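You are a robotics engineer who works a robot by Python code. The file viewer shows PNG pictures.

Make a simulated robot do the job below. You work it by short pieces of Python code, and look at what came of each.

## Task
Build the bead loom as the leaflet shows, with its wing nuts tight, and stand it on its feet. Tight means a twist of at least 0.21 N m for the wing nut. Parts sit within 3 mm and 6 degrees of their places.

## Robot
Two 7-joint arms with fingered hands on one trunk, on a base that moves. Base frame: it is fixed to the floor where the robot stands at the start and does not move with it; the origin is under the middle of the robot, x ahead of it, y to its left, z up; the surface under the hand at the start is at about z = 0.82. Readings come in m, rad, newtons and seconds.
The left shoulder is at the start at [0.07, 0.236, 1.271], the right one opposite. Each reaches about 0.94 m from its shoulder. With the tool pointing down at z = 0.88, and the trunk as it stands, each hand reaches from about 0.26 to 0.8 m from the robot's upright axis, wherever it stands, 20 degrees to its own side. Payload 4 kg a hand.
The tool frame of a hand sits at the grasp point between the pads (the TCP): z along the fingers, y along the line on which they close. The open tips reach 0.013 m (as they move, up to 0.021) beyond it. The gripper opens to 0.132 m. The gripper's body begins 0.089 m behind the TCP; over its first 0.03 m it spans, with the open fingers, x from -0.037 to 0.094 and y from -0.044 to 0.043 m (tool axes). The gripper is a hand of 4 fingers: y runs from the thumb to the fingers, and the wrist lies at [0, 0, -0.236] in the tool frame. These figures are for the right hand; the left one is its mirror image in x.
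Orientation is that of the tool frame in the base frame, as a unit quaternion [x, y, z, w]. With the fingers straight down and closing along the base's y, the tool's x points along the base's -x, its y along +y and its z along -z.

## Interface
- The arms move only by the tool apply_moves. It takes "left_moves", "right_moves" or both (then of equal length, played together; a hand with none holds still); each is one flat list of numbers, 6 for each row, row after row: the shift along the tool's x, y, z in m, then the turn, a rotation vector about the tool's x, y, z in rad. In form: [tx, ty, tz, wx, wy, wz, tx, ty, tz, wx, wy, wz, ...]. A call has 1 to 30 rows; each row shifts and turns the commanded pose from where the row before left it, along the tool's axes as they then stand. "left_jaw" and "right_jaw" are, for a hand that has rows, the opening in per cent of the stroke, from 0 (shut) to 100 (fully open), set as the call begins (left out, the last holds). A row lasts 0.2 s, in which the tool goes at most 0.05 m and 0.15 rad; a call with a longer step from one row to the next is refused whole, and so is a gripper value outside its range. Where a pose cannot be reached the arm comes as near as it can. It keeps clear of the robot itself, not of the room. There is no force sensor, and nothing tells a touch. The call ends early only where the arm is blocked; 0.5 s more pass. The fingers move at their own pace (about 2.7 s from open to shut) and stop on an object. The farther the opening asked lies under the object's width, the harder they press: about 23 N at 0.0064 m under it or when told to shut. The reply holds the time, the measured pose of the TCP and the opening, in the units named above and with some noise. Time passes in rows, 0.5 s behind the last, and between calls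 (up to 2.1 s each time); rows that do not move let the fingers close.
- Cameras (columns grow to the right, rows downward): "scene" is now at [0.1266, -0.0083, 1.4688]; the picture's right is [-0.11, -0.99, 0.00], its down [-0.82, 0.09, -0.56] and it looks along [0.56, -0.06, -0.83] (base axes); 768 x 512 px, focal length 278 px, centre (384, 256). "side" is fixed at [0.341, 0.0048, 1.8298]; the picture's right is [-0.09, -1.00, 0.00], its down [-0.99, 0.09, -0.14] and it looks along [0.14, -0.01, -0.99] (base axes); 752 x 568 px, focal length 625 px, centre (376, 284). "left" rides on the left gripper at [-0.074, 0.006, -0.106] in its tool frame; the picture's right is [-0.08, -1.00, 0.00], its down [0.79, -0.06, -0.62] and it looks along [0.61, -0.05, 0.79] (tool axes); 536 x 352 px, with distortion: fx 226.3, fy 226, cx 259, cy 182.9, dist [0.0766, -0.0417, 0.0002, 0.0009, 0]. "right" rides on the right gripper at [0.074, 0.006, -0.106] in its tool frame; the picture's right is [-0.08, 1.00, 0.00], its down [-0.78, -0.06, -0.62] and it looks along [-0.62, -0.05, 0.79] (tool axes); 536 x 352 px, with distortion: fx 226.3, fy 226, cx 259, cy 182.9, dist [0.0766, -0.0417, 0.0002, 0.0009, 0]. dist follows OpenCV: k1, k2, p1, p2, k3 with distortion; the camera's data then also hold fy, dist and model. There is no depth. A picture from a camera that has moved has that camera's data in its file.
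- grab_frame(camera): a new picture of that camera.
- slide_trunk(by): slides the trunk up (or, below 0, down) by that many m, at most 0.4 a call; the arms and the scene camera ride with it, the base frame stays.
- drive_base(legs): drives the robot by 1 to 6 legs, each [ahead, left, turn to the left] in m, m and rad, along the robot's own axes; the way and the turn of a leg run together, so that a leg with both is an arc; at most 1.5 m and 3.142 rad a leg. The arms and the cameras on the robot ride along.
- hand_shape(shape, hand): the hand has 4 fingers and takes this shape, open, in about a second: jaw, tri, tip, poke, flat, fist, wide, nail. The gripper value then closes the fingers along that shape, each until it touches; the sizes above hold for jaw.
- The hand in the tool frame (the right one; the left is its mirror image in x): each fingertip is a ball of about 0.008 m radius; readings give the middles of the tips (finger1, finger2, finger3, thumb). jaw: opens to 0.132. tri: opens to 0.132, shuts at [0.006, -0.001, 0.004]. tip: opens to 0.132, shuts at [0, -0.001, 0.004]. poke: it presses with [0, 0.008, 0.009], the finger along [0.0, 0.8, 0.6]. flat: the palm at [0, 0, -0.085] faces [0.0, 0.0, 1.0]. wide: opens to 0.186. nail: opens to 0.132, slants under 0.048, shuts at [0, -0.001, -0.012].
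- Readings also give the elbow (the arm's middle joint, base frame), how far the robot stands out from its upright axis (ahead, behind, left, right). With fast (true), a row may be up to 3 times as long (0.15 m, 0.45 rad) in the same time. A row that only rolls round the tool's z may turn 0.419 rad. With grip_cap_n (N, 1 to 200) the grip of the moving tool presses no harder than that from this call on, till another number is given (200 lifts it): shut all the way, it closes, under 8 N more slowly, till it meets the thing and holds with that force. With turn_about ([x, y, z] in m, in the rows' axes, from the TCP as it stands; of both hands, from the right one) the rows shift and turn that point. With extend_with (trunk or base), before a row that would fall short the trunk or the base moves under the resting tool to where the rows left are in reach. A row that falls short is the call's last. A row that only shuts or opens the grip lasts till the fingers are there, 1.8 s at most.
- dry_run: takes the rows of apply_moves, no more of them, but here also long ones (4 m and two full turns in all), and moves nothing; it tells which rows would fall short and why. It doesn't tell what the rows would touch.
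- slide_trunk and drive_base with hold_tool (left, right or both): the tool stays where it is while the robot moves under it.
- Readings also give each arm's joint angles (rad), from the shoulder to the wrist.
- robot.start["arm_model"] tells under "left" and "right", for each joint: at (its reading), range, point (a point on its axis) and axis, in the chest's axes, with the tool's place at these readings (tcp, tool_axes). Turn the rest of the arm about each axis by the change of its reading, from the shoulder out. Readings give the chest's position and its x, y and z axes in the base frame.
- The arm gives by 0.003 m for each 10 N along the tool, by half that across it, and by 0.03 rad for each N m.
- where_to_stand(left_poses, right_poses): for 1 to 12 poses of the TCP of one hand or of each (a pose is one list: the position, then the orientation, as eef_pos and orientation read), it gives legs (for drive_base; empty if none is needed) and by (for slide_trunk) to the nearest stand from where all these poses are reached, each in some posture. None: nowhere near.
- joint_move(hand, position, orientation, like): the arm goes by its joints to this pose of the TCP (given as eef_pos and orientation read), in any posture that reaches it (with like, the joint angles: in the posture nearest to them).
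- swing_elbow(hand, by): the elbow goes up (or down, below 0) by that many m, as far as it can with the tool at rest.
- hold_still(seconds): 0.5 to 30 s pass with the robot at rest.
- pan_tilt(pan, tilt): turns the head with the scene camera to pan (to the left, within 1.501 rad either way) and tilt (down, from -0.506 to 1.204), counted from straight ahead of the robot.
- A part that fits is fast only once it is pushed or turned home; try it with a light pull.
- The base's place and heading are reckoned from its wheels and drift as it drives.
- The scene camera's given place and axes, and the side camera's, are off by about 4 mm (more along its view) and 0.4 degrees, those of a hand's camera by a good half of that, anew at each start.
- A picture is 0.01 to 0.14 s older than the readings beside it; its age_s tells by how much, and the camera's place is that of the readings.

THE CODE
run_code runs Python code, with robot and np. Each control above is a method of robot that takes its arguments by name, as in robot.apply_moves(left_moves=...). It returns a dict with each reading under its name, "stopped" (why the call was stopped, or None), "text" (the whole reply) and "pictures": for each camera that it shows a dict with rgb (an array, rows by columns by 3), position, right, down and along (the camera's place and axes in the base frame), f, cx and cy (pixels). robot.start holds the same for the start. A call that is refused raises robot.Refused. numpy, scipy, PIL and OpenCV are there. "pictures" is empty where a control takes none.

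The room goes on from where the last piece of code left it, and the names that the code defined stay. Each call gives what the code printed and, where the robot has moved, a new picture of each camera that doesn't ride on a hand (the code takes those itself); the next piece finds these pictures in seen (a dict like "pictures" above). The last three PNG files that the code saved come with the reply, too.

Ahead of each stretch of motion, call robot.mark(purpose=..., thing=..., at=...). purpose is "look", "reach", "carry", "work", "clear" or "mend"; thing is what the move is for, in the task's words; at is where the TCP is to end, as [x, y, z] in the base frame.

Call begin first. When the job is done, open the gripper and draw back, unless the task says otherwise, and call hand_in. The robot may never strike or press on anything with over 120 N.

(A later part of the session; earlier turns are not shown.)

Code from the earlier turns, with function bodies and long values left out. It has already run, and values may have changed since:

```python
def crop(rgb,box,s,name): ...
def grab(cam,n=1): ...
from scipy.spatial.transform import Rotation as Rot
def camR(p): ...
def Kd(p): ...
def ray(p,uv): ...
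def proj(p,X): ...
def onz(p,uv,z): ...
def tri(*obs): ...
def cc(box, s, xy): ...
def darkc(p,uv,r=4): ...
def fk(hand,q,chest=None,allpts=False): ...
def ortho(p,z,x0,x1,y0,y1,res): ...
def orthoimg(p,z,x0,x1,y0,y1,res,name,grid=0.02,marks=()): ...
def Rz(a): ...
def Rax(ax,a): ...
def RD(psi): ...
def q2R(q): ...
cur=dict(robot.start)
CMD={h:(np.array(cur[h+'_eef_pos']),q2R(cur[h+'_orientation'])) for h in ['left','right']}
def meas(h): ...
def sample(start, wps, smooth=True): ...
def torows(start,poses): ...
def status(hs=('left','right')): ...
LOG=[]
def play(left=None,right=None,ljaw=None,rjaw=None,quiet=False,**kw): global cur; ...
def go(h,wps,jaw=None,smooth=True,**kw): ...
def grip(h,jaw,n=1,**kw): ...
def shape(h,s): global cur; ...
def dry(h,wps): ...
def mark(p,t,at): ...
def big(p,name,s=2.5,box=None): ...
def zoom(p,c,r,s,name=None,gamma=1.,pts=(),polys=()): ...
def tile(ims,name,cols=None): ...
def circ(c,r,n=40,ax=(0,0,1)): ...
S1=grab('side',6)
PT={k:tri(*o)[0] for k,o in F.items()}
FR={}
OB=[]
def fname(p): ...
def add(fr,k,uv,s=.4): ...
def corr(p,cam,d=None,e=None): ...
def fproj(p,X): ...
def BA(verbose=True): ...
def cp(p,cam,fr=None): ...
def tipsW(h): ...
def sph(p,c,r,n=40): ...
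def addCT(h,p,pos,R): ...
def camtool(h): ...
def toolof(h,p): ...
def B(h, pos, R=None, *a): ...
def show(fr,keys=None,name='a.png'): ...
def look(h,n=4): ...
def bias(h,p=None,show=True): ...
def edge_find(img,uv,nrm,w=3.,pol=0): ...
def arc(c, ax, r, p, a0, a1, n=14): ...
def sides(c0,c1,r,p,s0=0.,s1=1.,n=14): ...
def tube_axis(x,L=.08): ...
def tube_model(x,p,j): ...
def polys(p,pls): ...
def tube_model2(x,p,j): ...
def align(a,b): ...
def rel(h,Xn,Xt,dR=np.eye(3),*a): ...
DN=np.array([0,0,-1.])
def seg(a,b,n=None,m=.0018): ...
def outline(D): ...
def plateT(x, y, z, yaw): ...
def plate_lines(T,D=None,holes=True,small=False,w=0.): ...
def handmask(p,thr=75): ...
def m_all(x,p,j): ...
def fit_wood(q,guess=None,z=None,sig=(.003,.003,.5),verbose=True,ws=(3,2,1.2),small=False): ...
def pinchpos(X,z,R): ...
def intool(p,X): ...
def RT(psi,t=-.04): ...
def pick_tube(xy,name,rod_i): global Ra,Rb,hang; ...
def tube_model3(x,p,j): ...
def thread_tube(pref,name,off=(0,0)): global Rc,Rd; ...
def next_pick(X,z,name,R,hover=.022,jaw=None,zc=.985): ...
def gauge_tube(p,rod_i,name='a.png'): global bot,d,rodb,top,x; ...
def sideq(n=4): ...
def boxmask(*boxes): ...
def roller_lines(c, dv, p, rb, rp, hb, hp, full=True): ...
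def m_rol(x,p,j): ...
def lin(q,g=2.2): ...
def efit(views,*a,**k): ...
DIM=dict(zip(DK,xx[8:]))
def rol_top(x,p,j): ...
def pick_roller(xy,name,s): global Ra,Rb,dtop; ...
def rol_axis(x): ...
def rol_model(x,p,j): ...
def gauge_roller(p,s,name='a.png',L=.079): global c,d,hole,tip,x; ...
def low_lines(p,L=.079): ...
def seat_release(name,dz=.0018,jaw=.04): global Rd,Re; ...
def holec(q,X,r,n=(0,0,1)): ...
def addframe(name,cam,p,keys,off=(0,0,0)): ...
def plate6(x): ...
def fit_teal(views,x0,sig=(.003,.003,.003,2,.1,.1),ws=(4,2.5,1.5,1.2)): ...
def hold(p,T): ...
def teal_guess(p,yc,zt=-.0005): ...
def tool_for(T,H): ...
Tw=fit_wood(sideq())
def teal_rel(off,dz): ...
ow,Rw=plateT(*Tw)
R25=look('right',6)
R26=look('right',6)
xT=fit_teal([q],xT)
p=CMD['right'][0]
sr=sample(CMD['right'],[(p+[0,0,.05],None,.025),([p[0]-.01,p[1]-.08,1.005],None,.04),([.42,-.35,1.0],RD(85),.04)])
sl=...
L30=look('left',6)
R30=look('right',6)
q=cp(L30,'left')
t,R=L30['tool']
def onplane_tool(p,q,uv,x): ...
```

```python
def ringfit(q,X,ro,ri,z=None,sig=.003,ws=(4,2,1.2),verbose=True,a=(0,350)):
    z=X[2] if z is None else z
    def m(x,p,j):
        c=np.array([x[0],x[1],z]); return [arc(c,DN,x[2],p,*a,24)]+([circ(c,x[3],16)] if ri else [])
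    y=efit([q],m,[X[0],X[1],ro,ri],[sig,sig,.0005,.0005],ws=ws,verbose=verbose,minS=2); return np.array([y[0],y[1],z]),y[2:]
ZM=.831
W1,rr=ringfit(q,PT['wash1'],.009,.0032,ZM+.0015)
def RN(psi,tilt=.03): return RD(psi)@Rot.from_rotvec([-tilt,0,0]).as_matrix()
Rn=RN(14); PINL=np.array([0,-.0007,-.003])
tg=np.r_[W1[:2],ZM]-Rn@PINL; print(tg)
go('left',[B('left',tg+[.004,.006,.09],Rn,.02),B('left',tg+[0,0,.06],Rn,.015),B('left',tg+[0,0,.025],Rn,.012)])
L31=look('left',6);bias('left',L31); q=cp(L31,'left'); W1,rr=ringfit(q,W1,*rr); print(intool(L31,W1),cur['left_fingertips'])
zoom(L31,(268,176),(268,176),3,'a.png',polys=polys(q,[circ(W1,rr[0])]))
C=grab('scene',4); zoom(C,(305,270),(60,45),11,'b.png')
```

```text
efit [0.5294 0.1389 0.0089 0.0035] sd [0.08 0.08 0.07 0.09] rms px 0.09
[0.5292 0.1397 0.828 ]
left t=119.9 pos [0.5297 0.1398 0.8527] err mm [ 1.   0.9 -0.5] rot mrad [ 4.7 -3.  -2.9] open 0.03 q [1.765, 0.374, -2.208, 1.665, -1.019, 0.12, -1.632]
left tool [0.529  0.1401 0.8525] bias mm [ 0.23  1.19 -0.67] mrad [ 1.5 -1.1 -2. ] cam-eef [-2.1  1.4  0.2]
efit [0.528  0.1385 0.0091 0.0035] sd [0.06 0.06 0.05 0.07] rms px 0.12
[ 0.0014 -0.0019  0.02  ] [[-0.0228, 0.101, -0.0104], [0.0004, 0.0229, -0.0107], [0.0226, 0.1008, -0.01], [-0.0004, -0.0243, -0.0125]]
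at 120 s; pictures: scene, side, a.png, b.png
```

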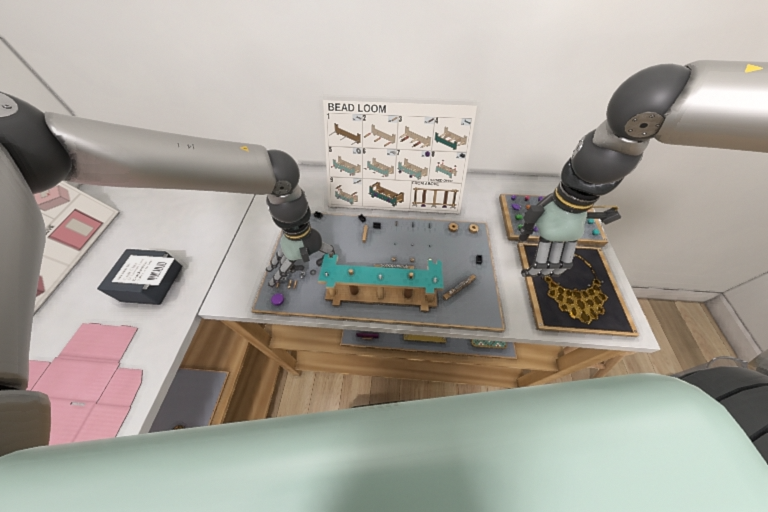

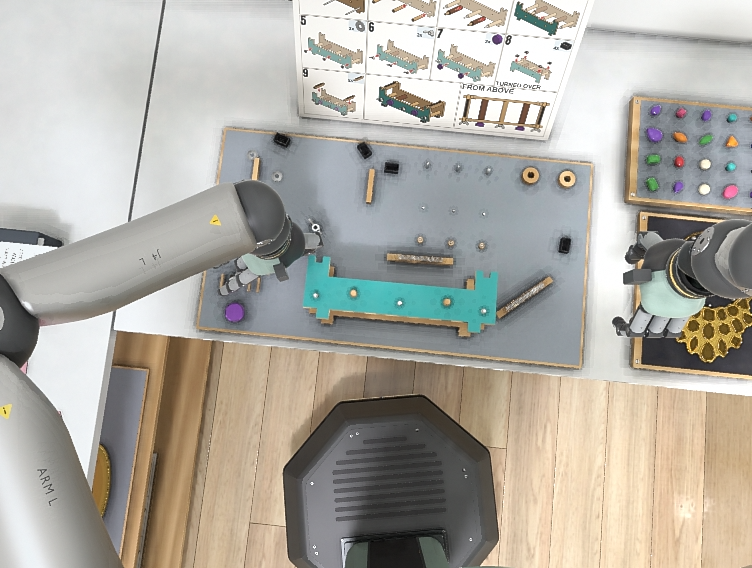

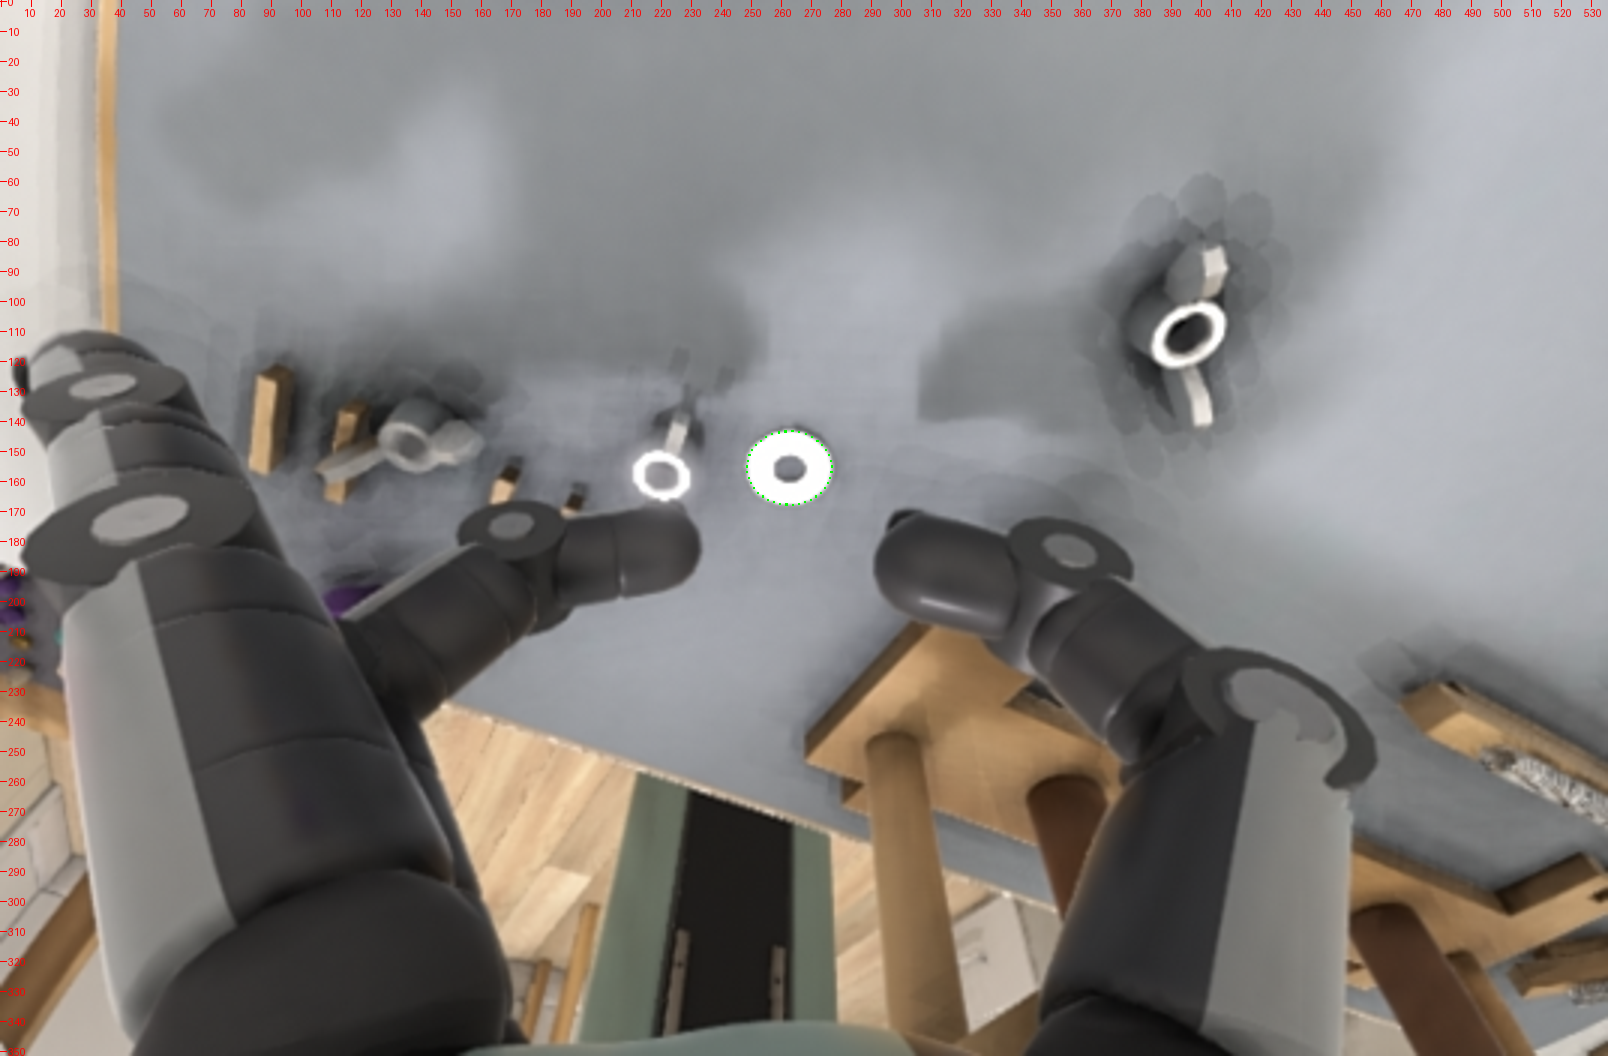

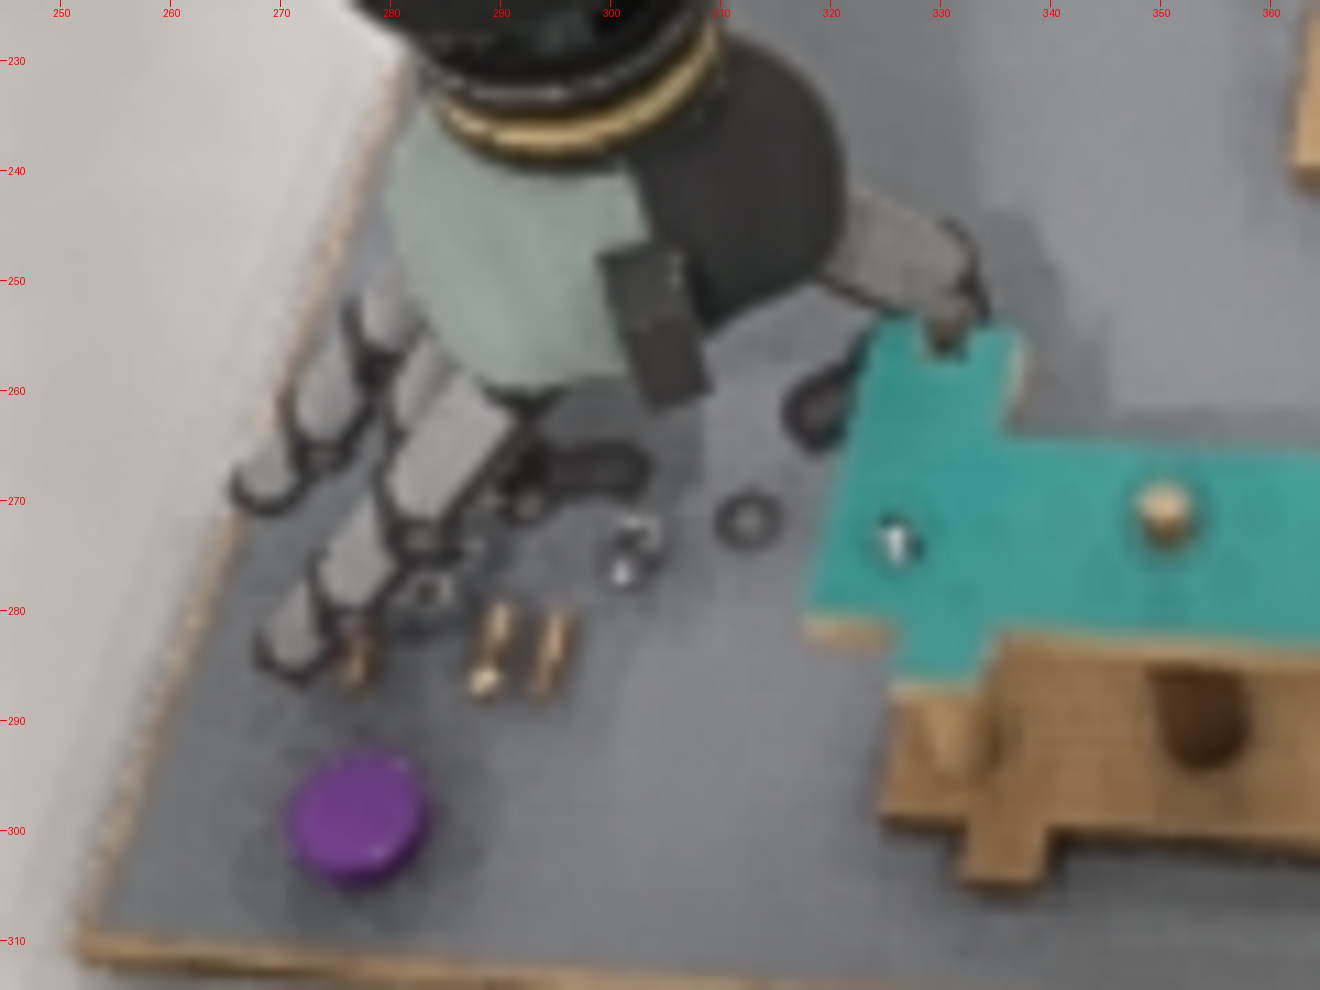

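```python
S=grab('side',4); R31=look('right',6); L32=look('left',4); q=cp(L32,'left')
print(LOG[-1][0]['text'])
orthoimg(q,.838,.44,.62,.05,.27,.0002,'b.png',grid=.01,marks=[PT['nutB'][:2],PT['nutC'][:2],PT['nutA'][:2]])
tile([zoom(S1,(265,275),(55,55),7),zoom(S,(265,275),(55,55),7)],'a.png')
tile([zoom(R30,(245,300),(45,30),9),zoom(R31,(245,300),(45,30),9)],'c.png')
print(tri((q,(219.7,158)),(cp(C,'scene'),(302.5,275))))
```

```text
t: 119.9
left_eef_pos: [0.5297, 0.1398, 0.8527]
left_orientation: [-0.12, 0.993, 0.016, 0.001]
left_opening: 0.03
left_shape: nail
left_fingertips: [[-0.0228, 0.101, -0.0104], [0.0004, 0.0229, -0.0107], [0.0226, 0.1008, -0.01], [-0.0004, -0.0243, -0.0125]]
left_joint angles: [1.765, 0.374, -2.208, 1.665, -1.019, 0.12, -1.632]
left_elbow: [0.3987, 0.337, 1.3176]
right_eef_pos: [0.4183, -0.3511, 1.0001]
right_orientation: [-0.675, 0.737, 0.001, 0.001]
right_opening: 0.0697
right_shape: jaw
right_fingertips: [[0.0232, 0.0414, 0.0051], [0.0, 0.0414, 0.005], [-0.0227, 0.0426, 0.0042], [0.0, -0.0453, 0.0042]]
right_joint angles: [2.365, 1.105, -2.4, 2.185, -1.306, 0.213, -0.517]
right_elbow: [0.2076, -0.5364, 1.3795]
left joints allow a turn about the tool's z of: [1.396, -4.712]
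trunk travel left (down, up): [-0.75, 0.19]
robot x, y, heading: [0.0014, 0.0018, 0.002]
stands out: [0.629, 0.288, 0.417, 0.619]
chest position: [0.0033, -0.0015, 1.2706]
chest axes: [[1.0, 0.0, -0.0036], [0.0, 1.0, 0.001], [0.0036, -0.001, 1.0]]
head pan, tilt: [-0.112, 0.97]
(array([0.5194, 0.1645, 0.8357]), [array([-0.1, -0. ]), array([ 0.2, -0. ])])
at 120 s; pictures: b.png, a.png, c.png
```

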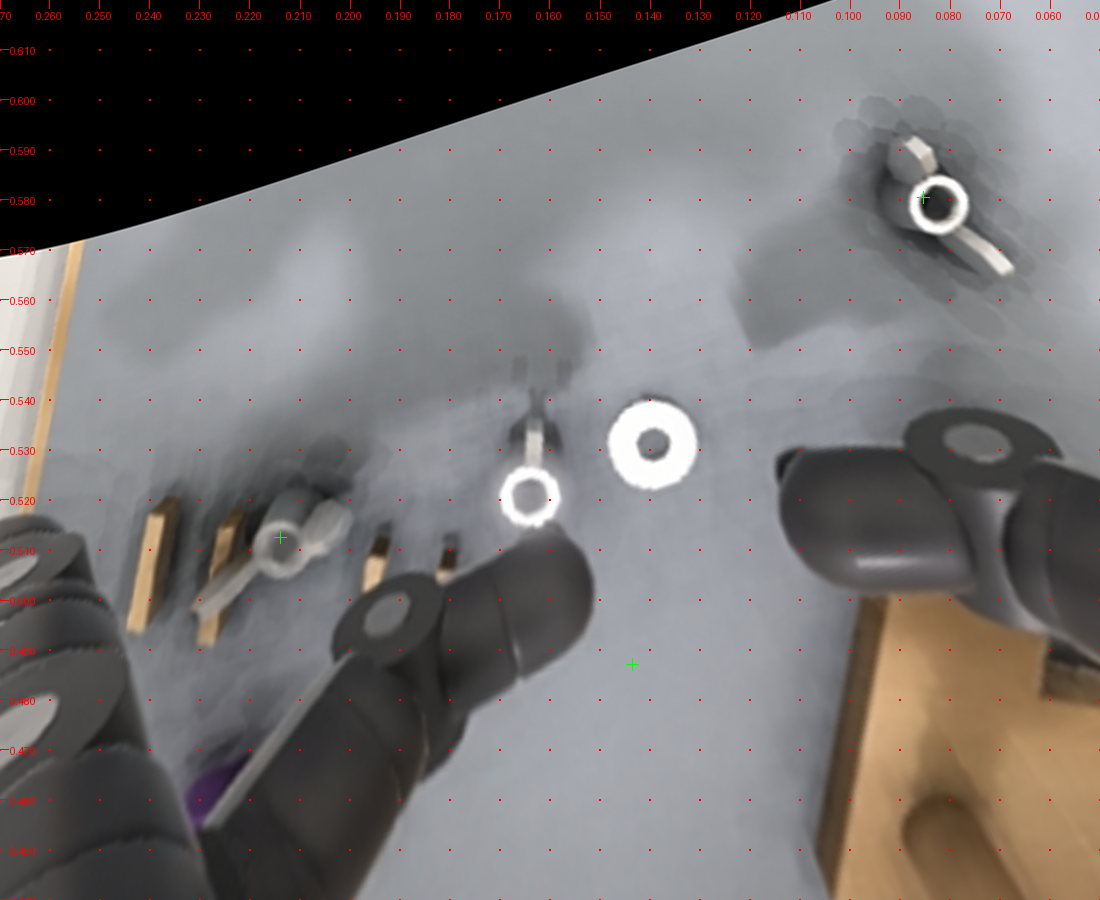

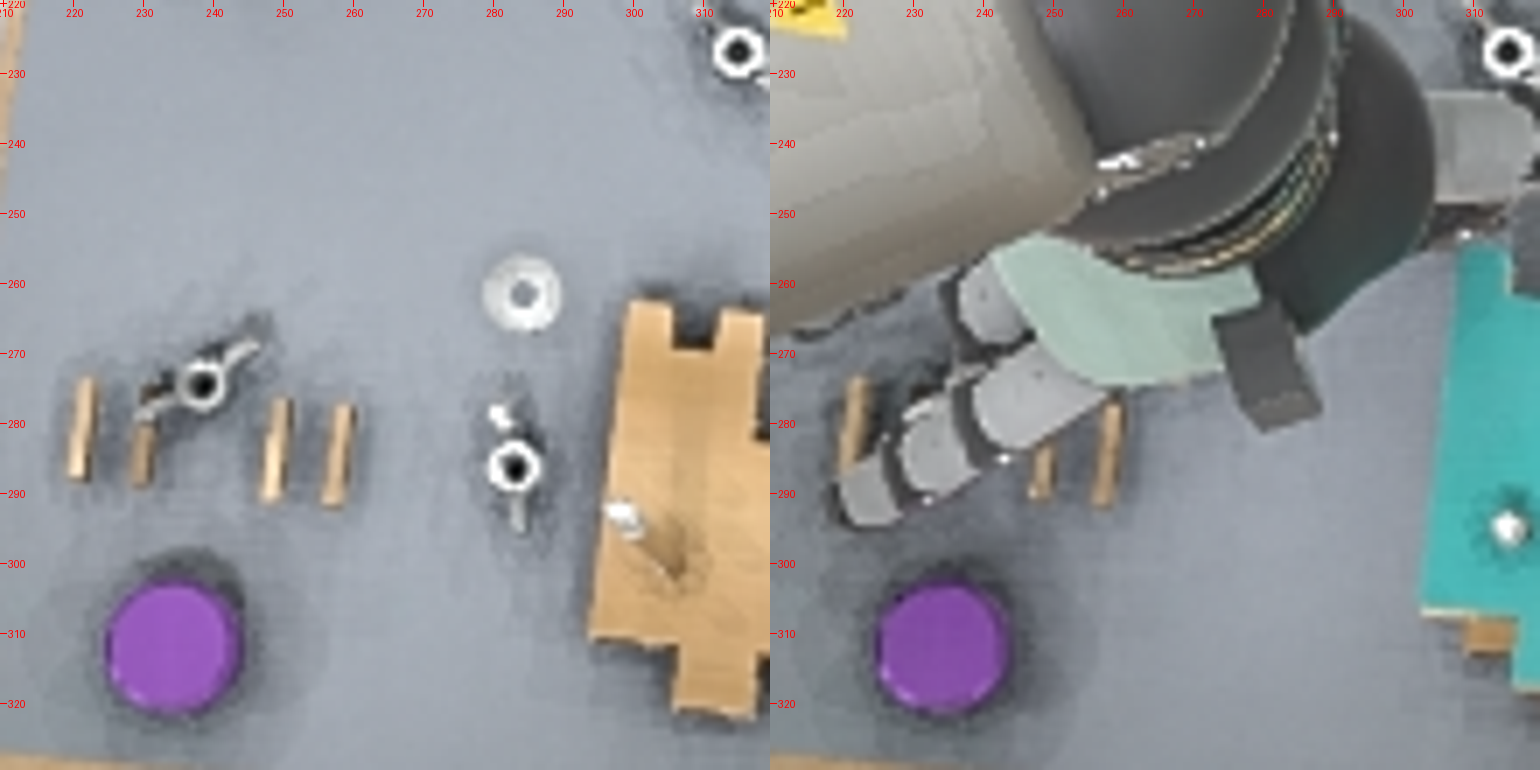

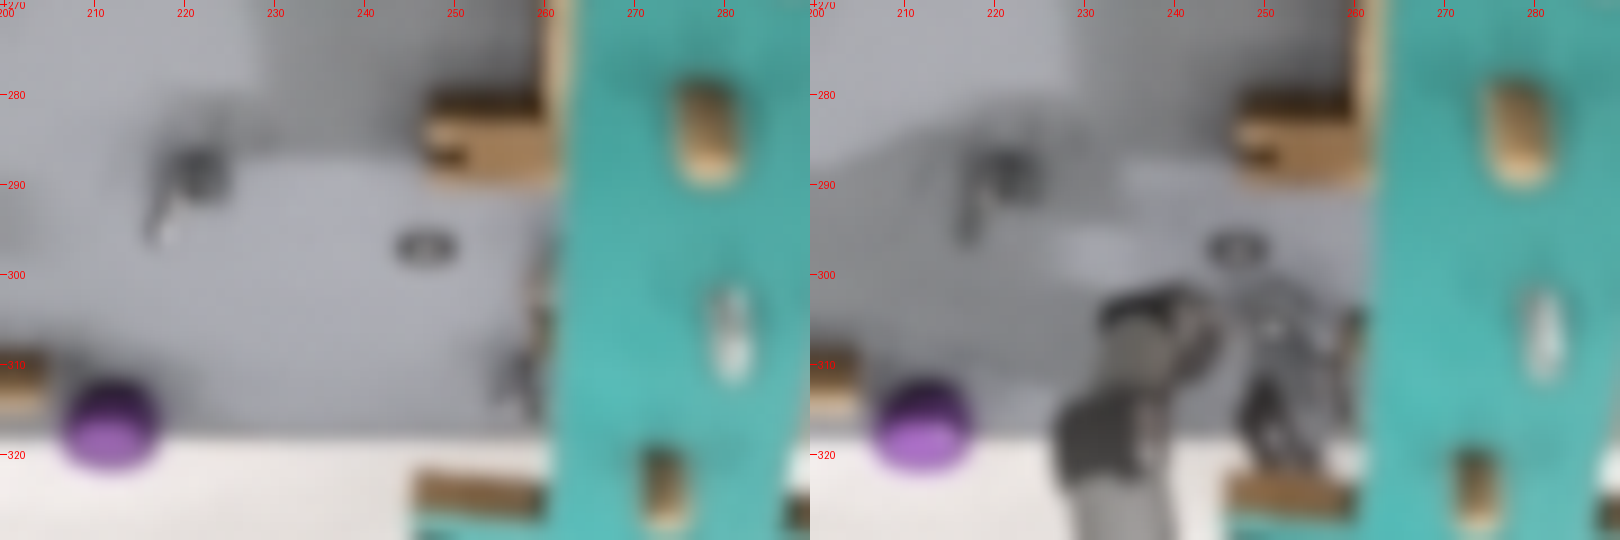

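```python
OB[:]=OB; NB=np.array([.5205,.164,.838])
Rn=RN(80,.02); tg=np.r_[W1[:2],ZM]-Rn@PINL
go('left',[B('left',tg+[0,0,.032],RN(47,.025),.01,.13),B('left',tg+[0,0,.028],Rn,.01,.13),B('left',tg+[0,0,.018],Rn,.006)],jaw=.028)
L31=look('left',6);bias('left',L31); q=cp(L31,'left'); W1,rr=ringfit(q,W1,*rr); print(intool(L31,W1),cur['left_fingertips'])
zoom(L31,(268,176),(268,176),3,'a.png',polys=polys(q,[circ(W1,rr[0])]))
```

```text
left t=122.7 pos [0.5287 0.1391 0.8456] err mm [ 1.7  1.6 -1.1] rot mrad [ 2.   2.1 -5. ] open 0.0274 q [1.632, 0.44, -2.028, 1.621, -1.148, 0.049, -0.572]
left tool [0.528  0.1391 0.846 ] bias mm [ 1.01  1.61 -0.63] mrad [ 1.1  1.1 -3.6] cam-eef [-1.1  1.1  1.1]
efit [0.5298 0.1396 0.009  0.0036] sd [0.05 0.06 0.05 0.06] rms px 0.10
[-0.0008 -0.0019  0.0135] [[-0.0233, 0.1032, -0.0129], [0.0003, 0.0223, -0.0118], [0.023, 0.103, -0.0115], [0.0009, -0.0231, -0.0114]]
at 123 s; pictures: scene, side, a.png
```

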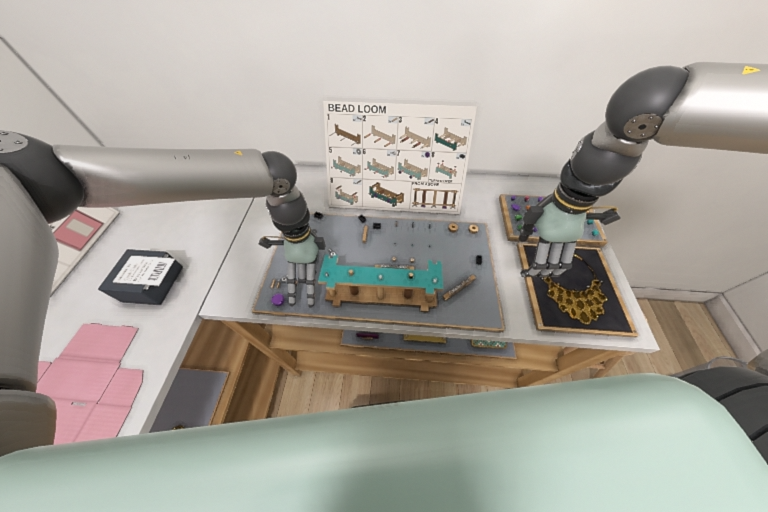

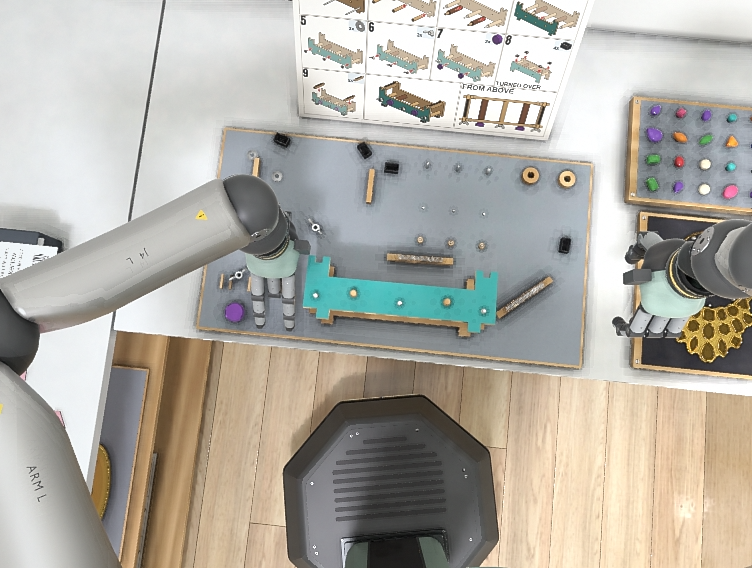

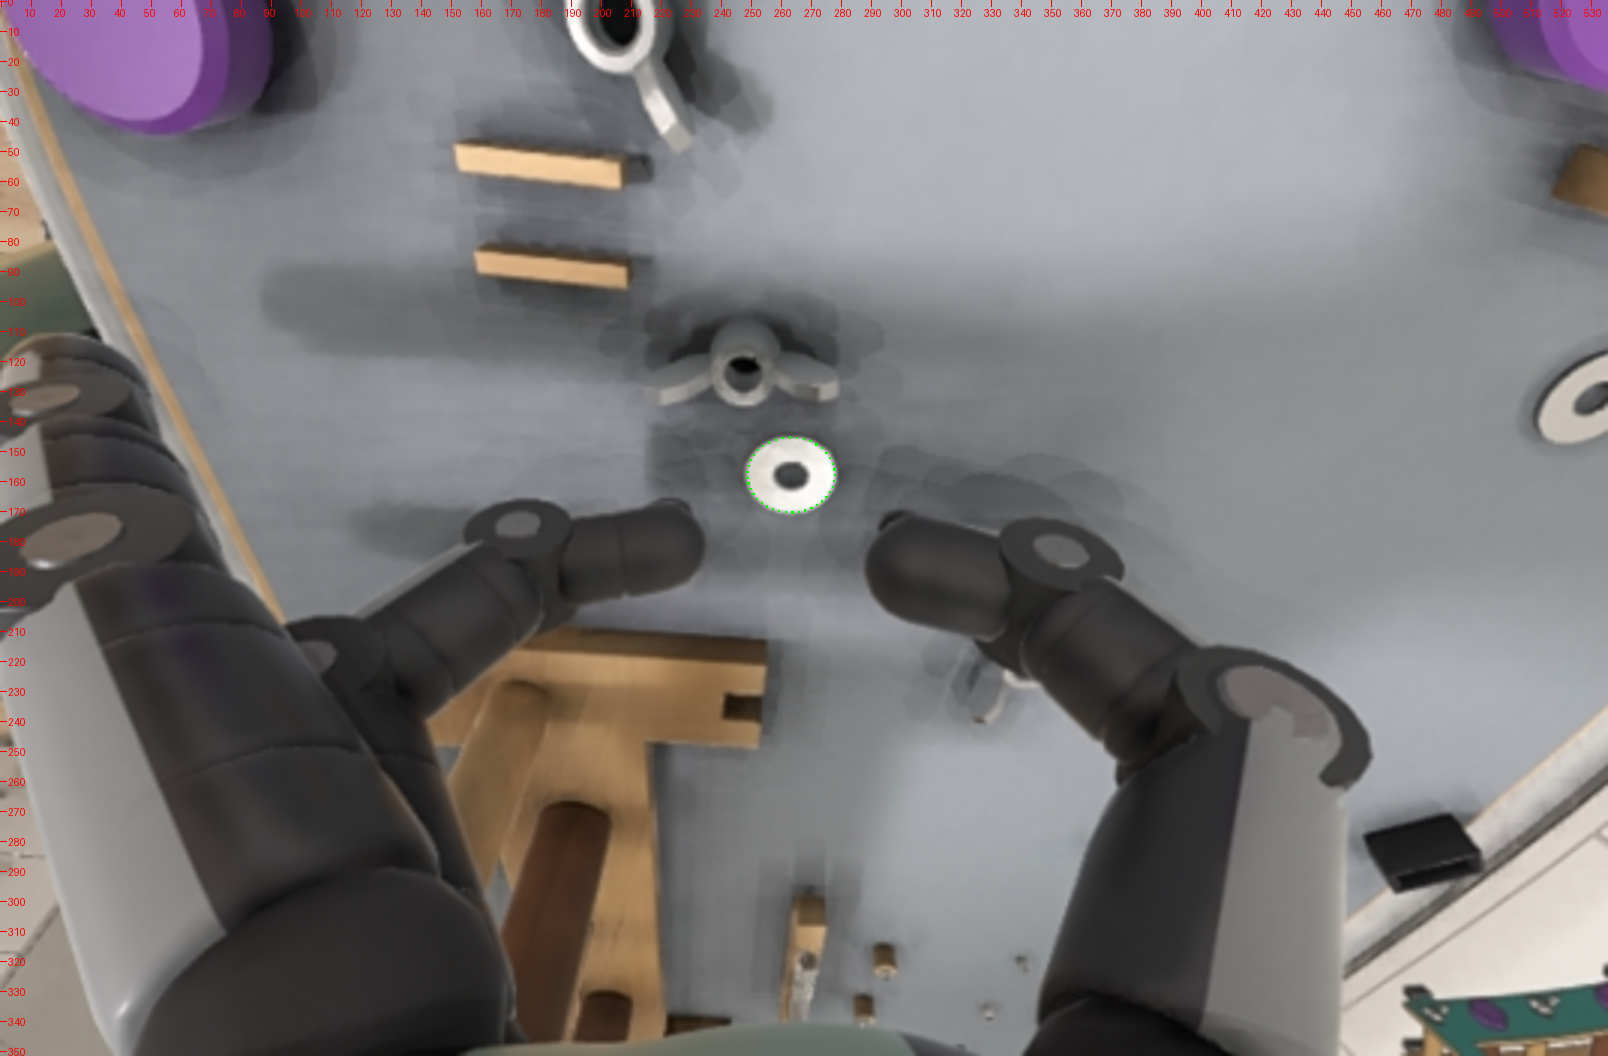

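```python
PINL=np.array([0,-.0005,-.003])
tg=np.r_[W1[:2],ZM]-Rn@PINL
go('left',[B('left',tg+[0,0,.005],Rn,.007),B('left',tg,Rn,.0025)],smooth=False)
L33=look('left',6);bias('left',L33); q=cp(L33,'left'); W1b,rr=ringfit(q,W1,*rr); print(intool(L33,W1b),cur['left_fingertips'])
zoom(L33,(262,175),(110,45),7,'a.png',gamma=.7,polys=polys(q,[circ(W1b,rr[0])]))
```

```text
left t=124.0 pos [0.5281 0.1388 0.8272] err mm [-0.1  0.7 -1.4] rot mrad [ 0.3  1.9 -5.8] open 0.0278 q [1.599, 0.429, -2.04, 1.59, -1.122, 0.031, -0.59]
left tool [0.5288 0.1393 0.8276] bias mm [ 0.61  1.24 -1.07] mrad [-0.5  0.7 -4.4] cam-eef [1.4 1.2 0.4]
efit [0.5296 0.1398 0.009  0.0036] sd [0.05 0.05 0.05 0.06] rms px 0.11
[-0.0006 -0.0006 -0.0049] [[-0.0233, 0.1032, -0.0129], [0.0003, 0.0223, -0.0118], [0.023, 0.103, -0.0115], [-0.0003, -0.0229, -0.013]]
at 124 s; pictures: scene, side, a.png
```

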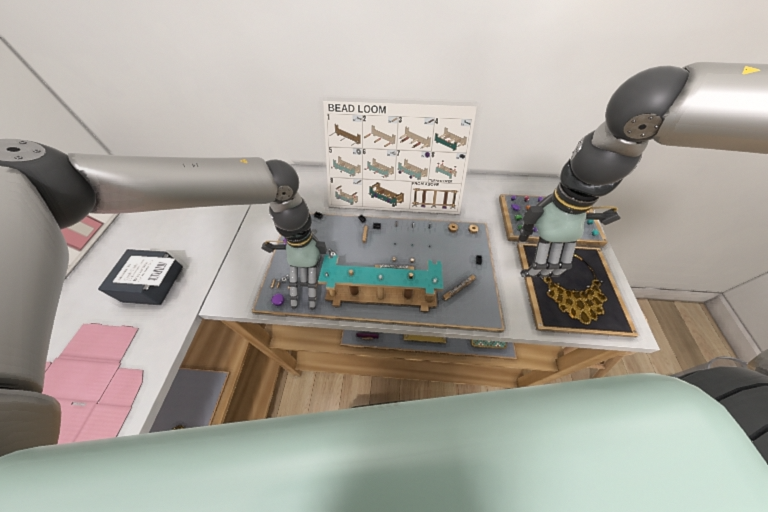

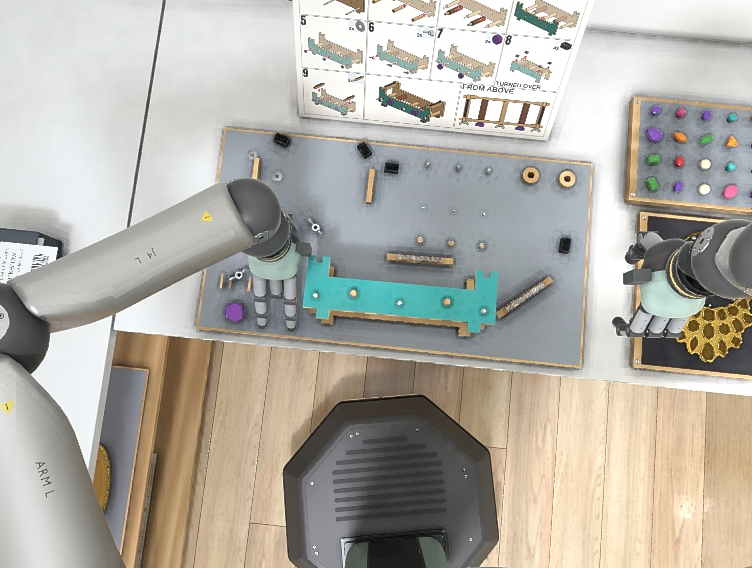

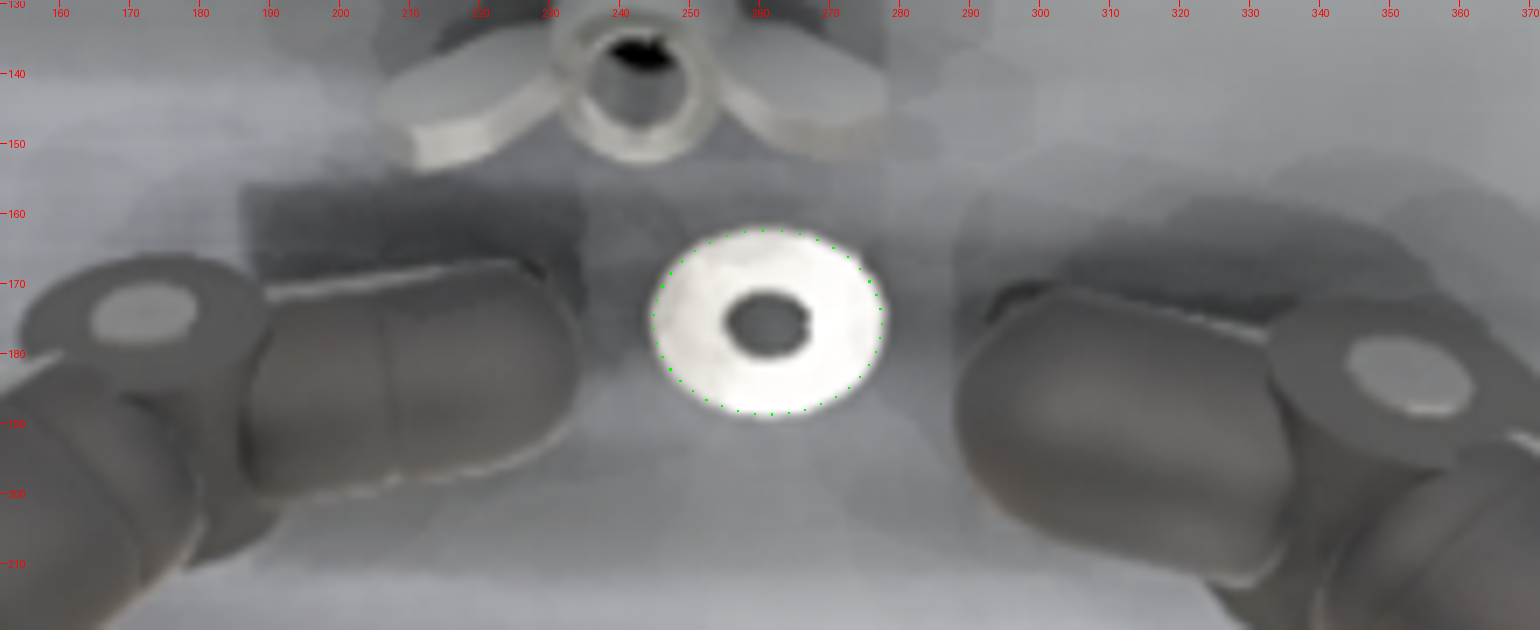

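```python
p,Rc_=CMD['left']; go('left',[(p-[0,0,.0012]+Rc_@[-.0004,0,0],None,.002)],smooth=False)
L34=look('left',6);bias('left',L34); q=cp(L34,'left'); W1b,rr=ringfit(q,W1,*rr); print(intool(L34,W1b),cur['left_fingertips'])
grip('left',0,grip_cap_n=5)
L35=look('left',6);bias('left',L35); print(cur['left_fingertips'])
tile([zoom(L34,(262,175),(110,35),7,gamma=.7),zoom(L35,(262,175),(110,35),7,gamma=.7)],'a.png',1)
```

```text
left t=124.5 pos [0.5282 0.1391 0.8269] err mm [-0.1  0.6 -0.5] rot mrad [ 0.3  1.9 -5.8] open 0.0276 q [1.597, 0.429, -2.04, 1.59, -1.122, 0.031, -0.592]
left tool [0.5289 0.1397 0.827 ] bias mm [ 0.6   1.24 -0.4 ] mrad [-0.6  0.5 -4.5] cam-eef [1.4 1.1 0.4]
efit [0.5295 0.1399 0.009  0.0036] sd [0.05 0.05 0.05 0.06] rms px 0.07
[-0.0004 -0.0005 -0.0055] [[-0.0233, 0.1032, -0.0129], [0.0003, 0.0223, -0.0118], [0.023, 0.103, -0.0115], [0.0001, -0.0241, -0.0126]]
left t=126.2 pos [0.5277 0.1393 0.8274] err mm [-0.6  0.8 -0. ] rot mrad [ 3.4  4.4 -5.8] open 0.0094 q [1.599, 0.429, -2.04, 1.588, -1.124, 0.035, -0.592]
left tool [0.5282 0.1394 0.8276] bias mm [-0.1   0.9   0.11] mrad [ 1.6  4.3 -4.5] cam-eef [ 0.3 -0.4  1. ]
[[-0.0238, 0.0963, -0.0068], [0.0001, 0.0111, -0.011], [0.0228, 0.0961, -0.006], [0.0002, -0.0178, -0.0128]]
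at 126 s; pictures: scene, side, a.png
```

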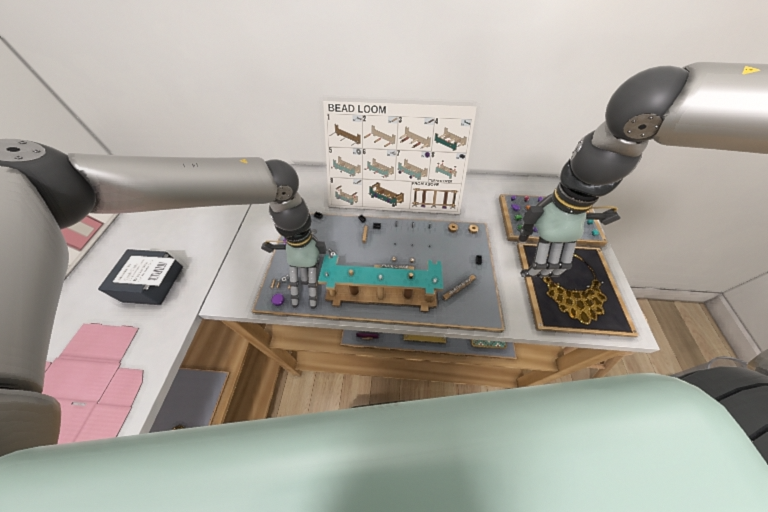

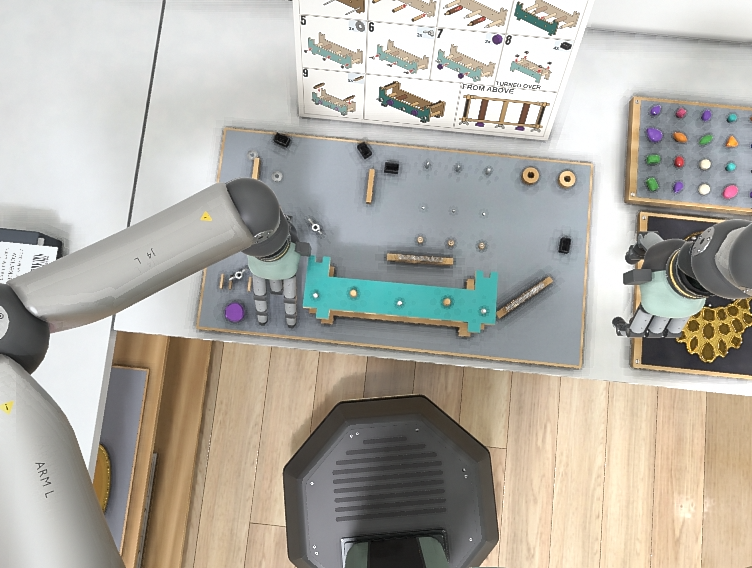

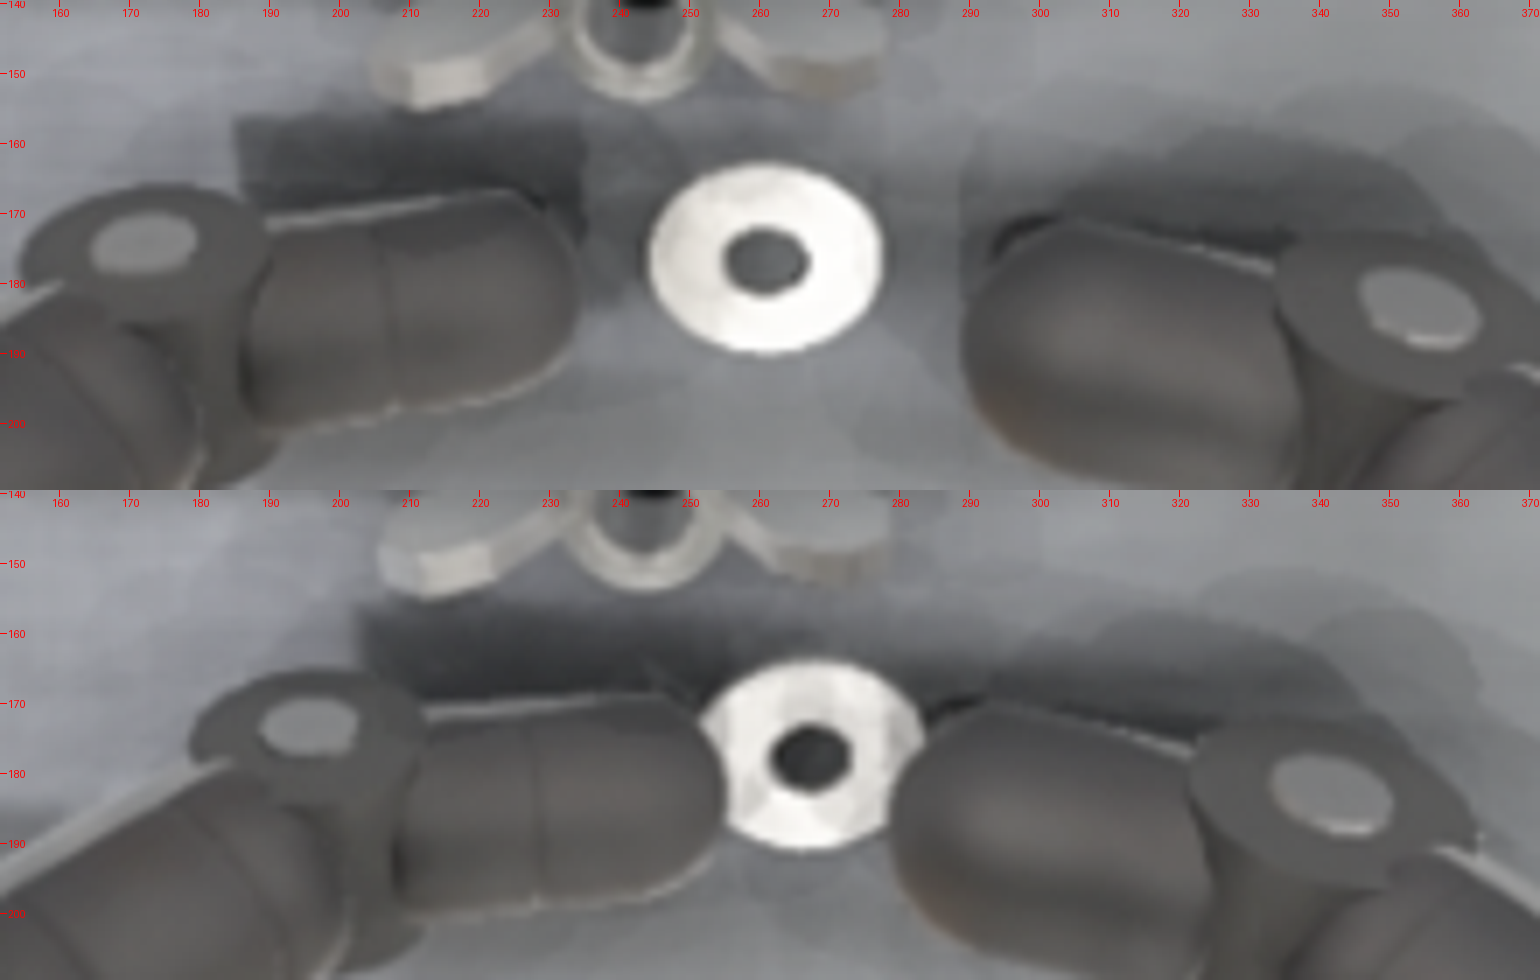

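```python
mark('carry','first washer',(.457,.083,.93))
p,Rc_=CMD['left']; go('left',[(p+[0,0,.024],None,.008)],smooth=False)
L36=look('left',6);bias('left',L36); print(cur['left_fingertips'])
zoom(L36,(262,175),(110,35),7,'a.png',gamma=.7)
qs=sideq(6); qs['mask']=boxmask((200,200,305,335)); xs=efit([qs],lambda x,p,j:plate_lines(plate6(x),holes=False),xT,[.003,.003,.0003,1,.005,.002],ws=(2,1.5,1.2))
o,R=plate6(xs); RODS=[np.r_[(o+R@[s*DIM['rod'],0,-.005])[:2],.9408] for s in (-1,0,1)]; print(RODS)
zoom(qs,(400,298),(110,45),7,'b.png',polys=polys(qs,plate_lines((o,R),holes=False)+[circ(r,.0025,12) for r in RODS]))
```

```text
left t=127.3 pos [0.5283 0.1401 0.8504] err mm [ 0.   1.6 -1. ] rot mrad [ 1.6  0.3 -4.3] open 0.0095 q [1.635, 0.445, -2.018, 1.627, -1.159, 0.051, -0.574]
left tool [0.5285 0.1398 0.8507] bias mm [ 0.18  1.34 -0.73] mrad [ 0.7  1.6 -4.6] cam-eef [ 0.1 -0.6  0.3]
[[-0.0228, 0.0918, -0.0021], [0.0001, 0.0111, -0.011], [0.0227, 0.0922, -0.0031], [0.0002, -0.0178, -0.0128]]
efit [  0.4349  -0.0359   0.9316 -10.1092  -0.0452  -0.0066] sd [ 0.08  0.09  0.33 45.71  9.16  2.07] rms px 0.34
[array([0.4561, 0.0844, 0.9408]), array([ 0.4347, -0.0359,  0.9408]), array([ 0.4132, -0.1561,  0.9408])]
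at 127 s; pictures: scene, side, a.png, b.png
```

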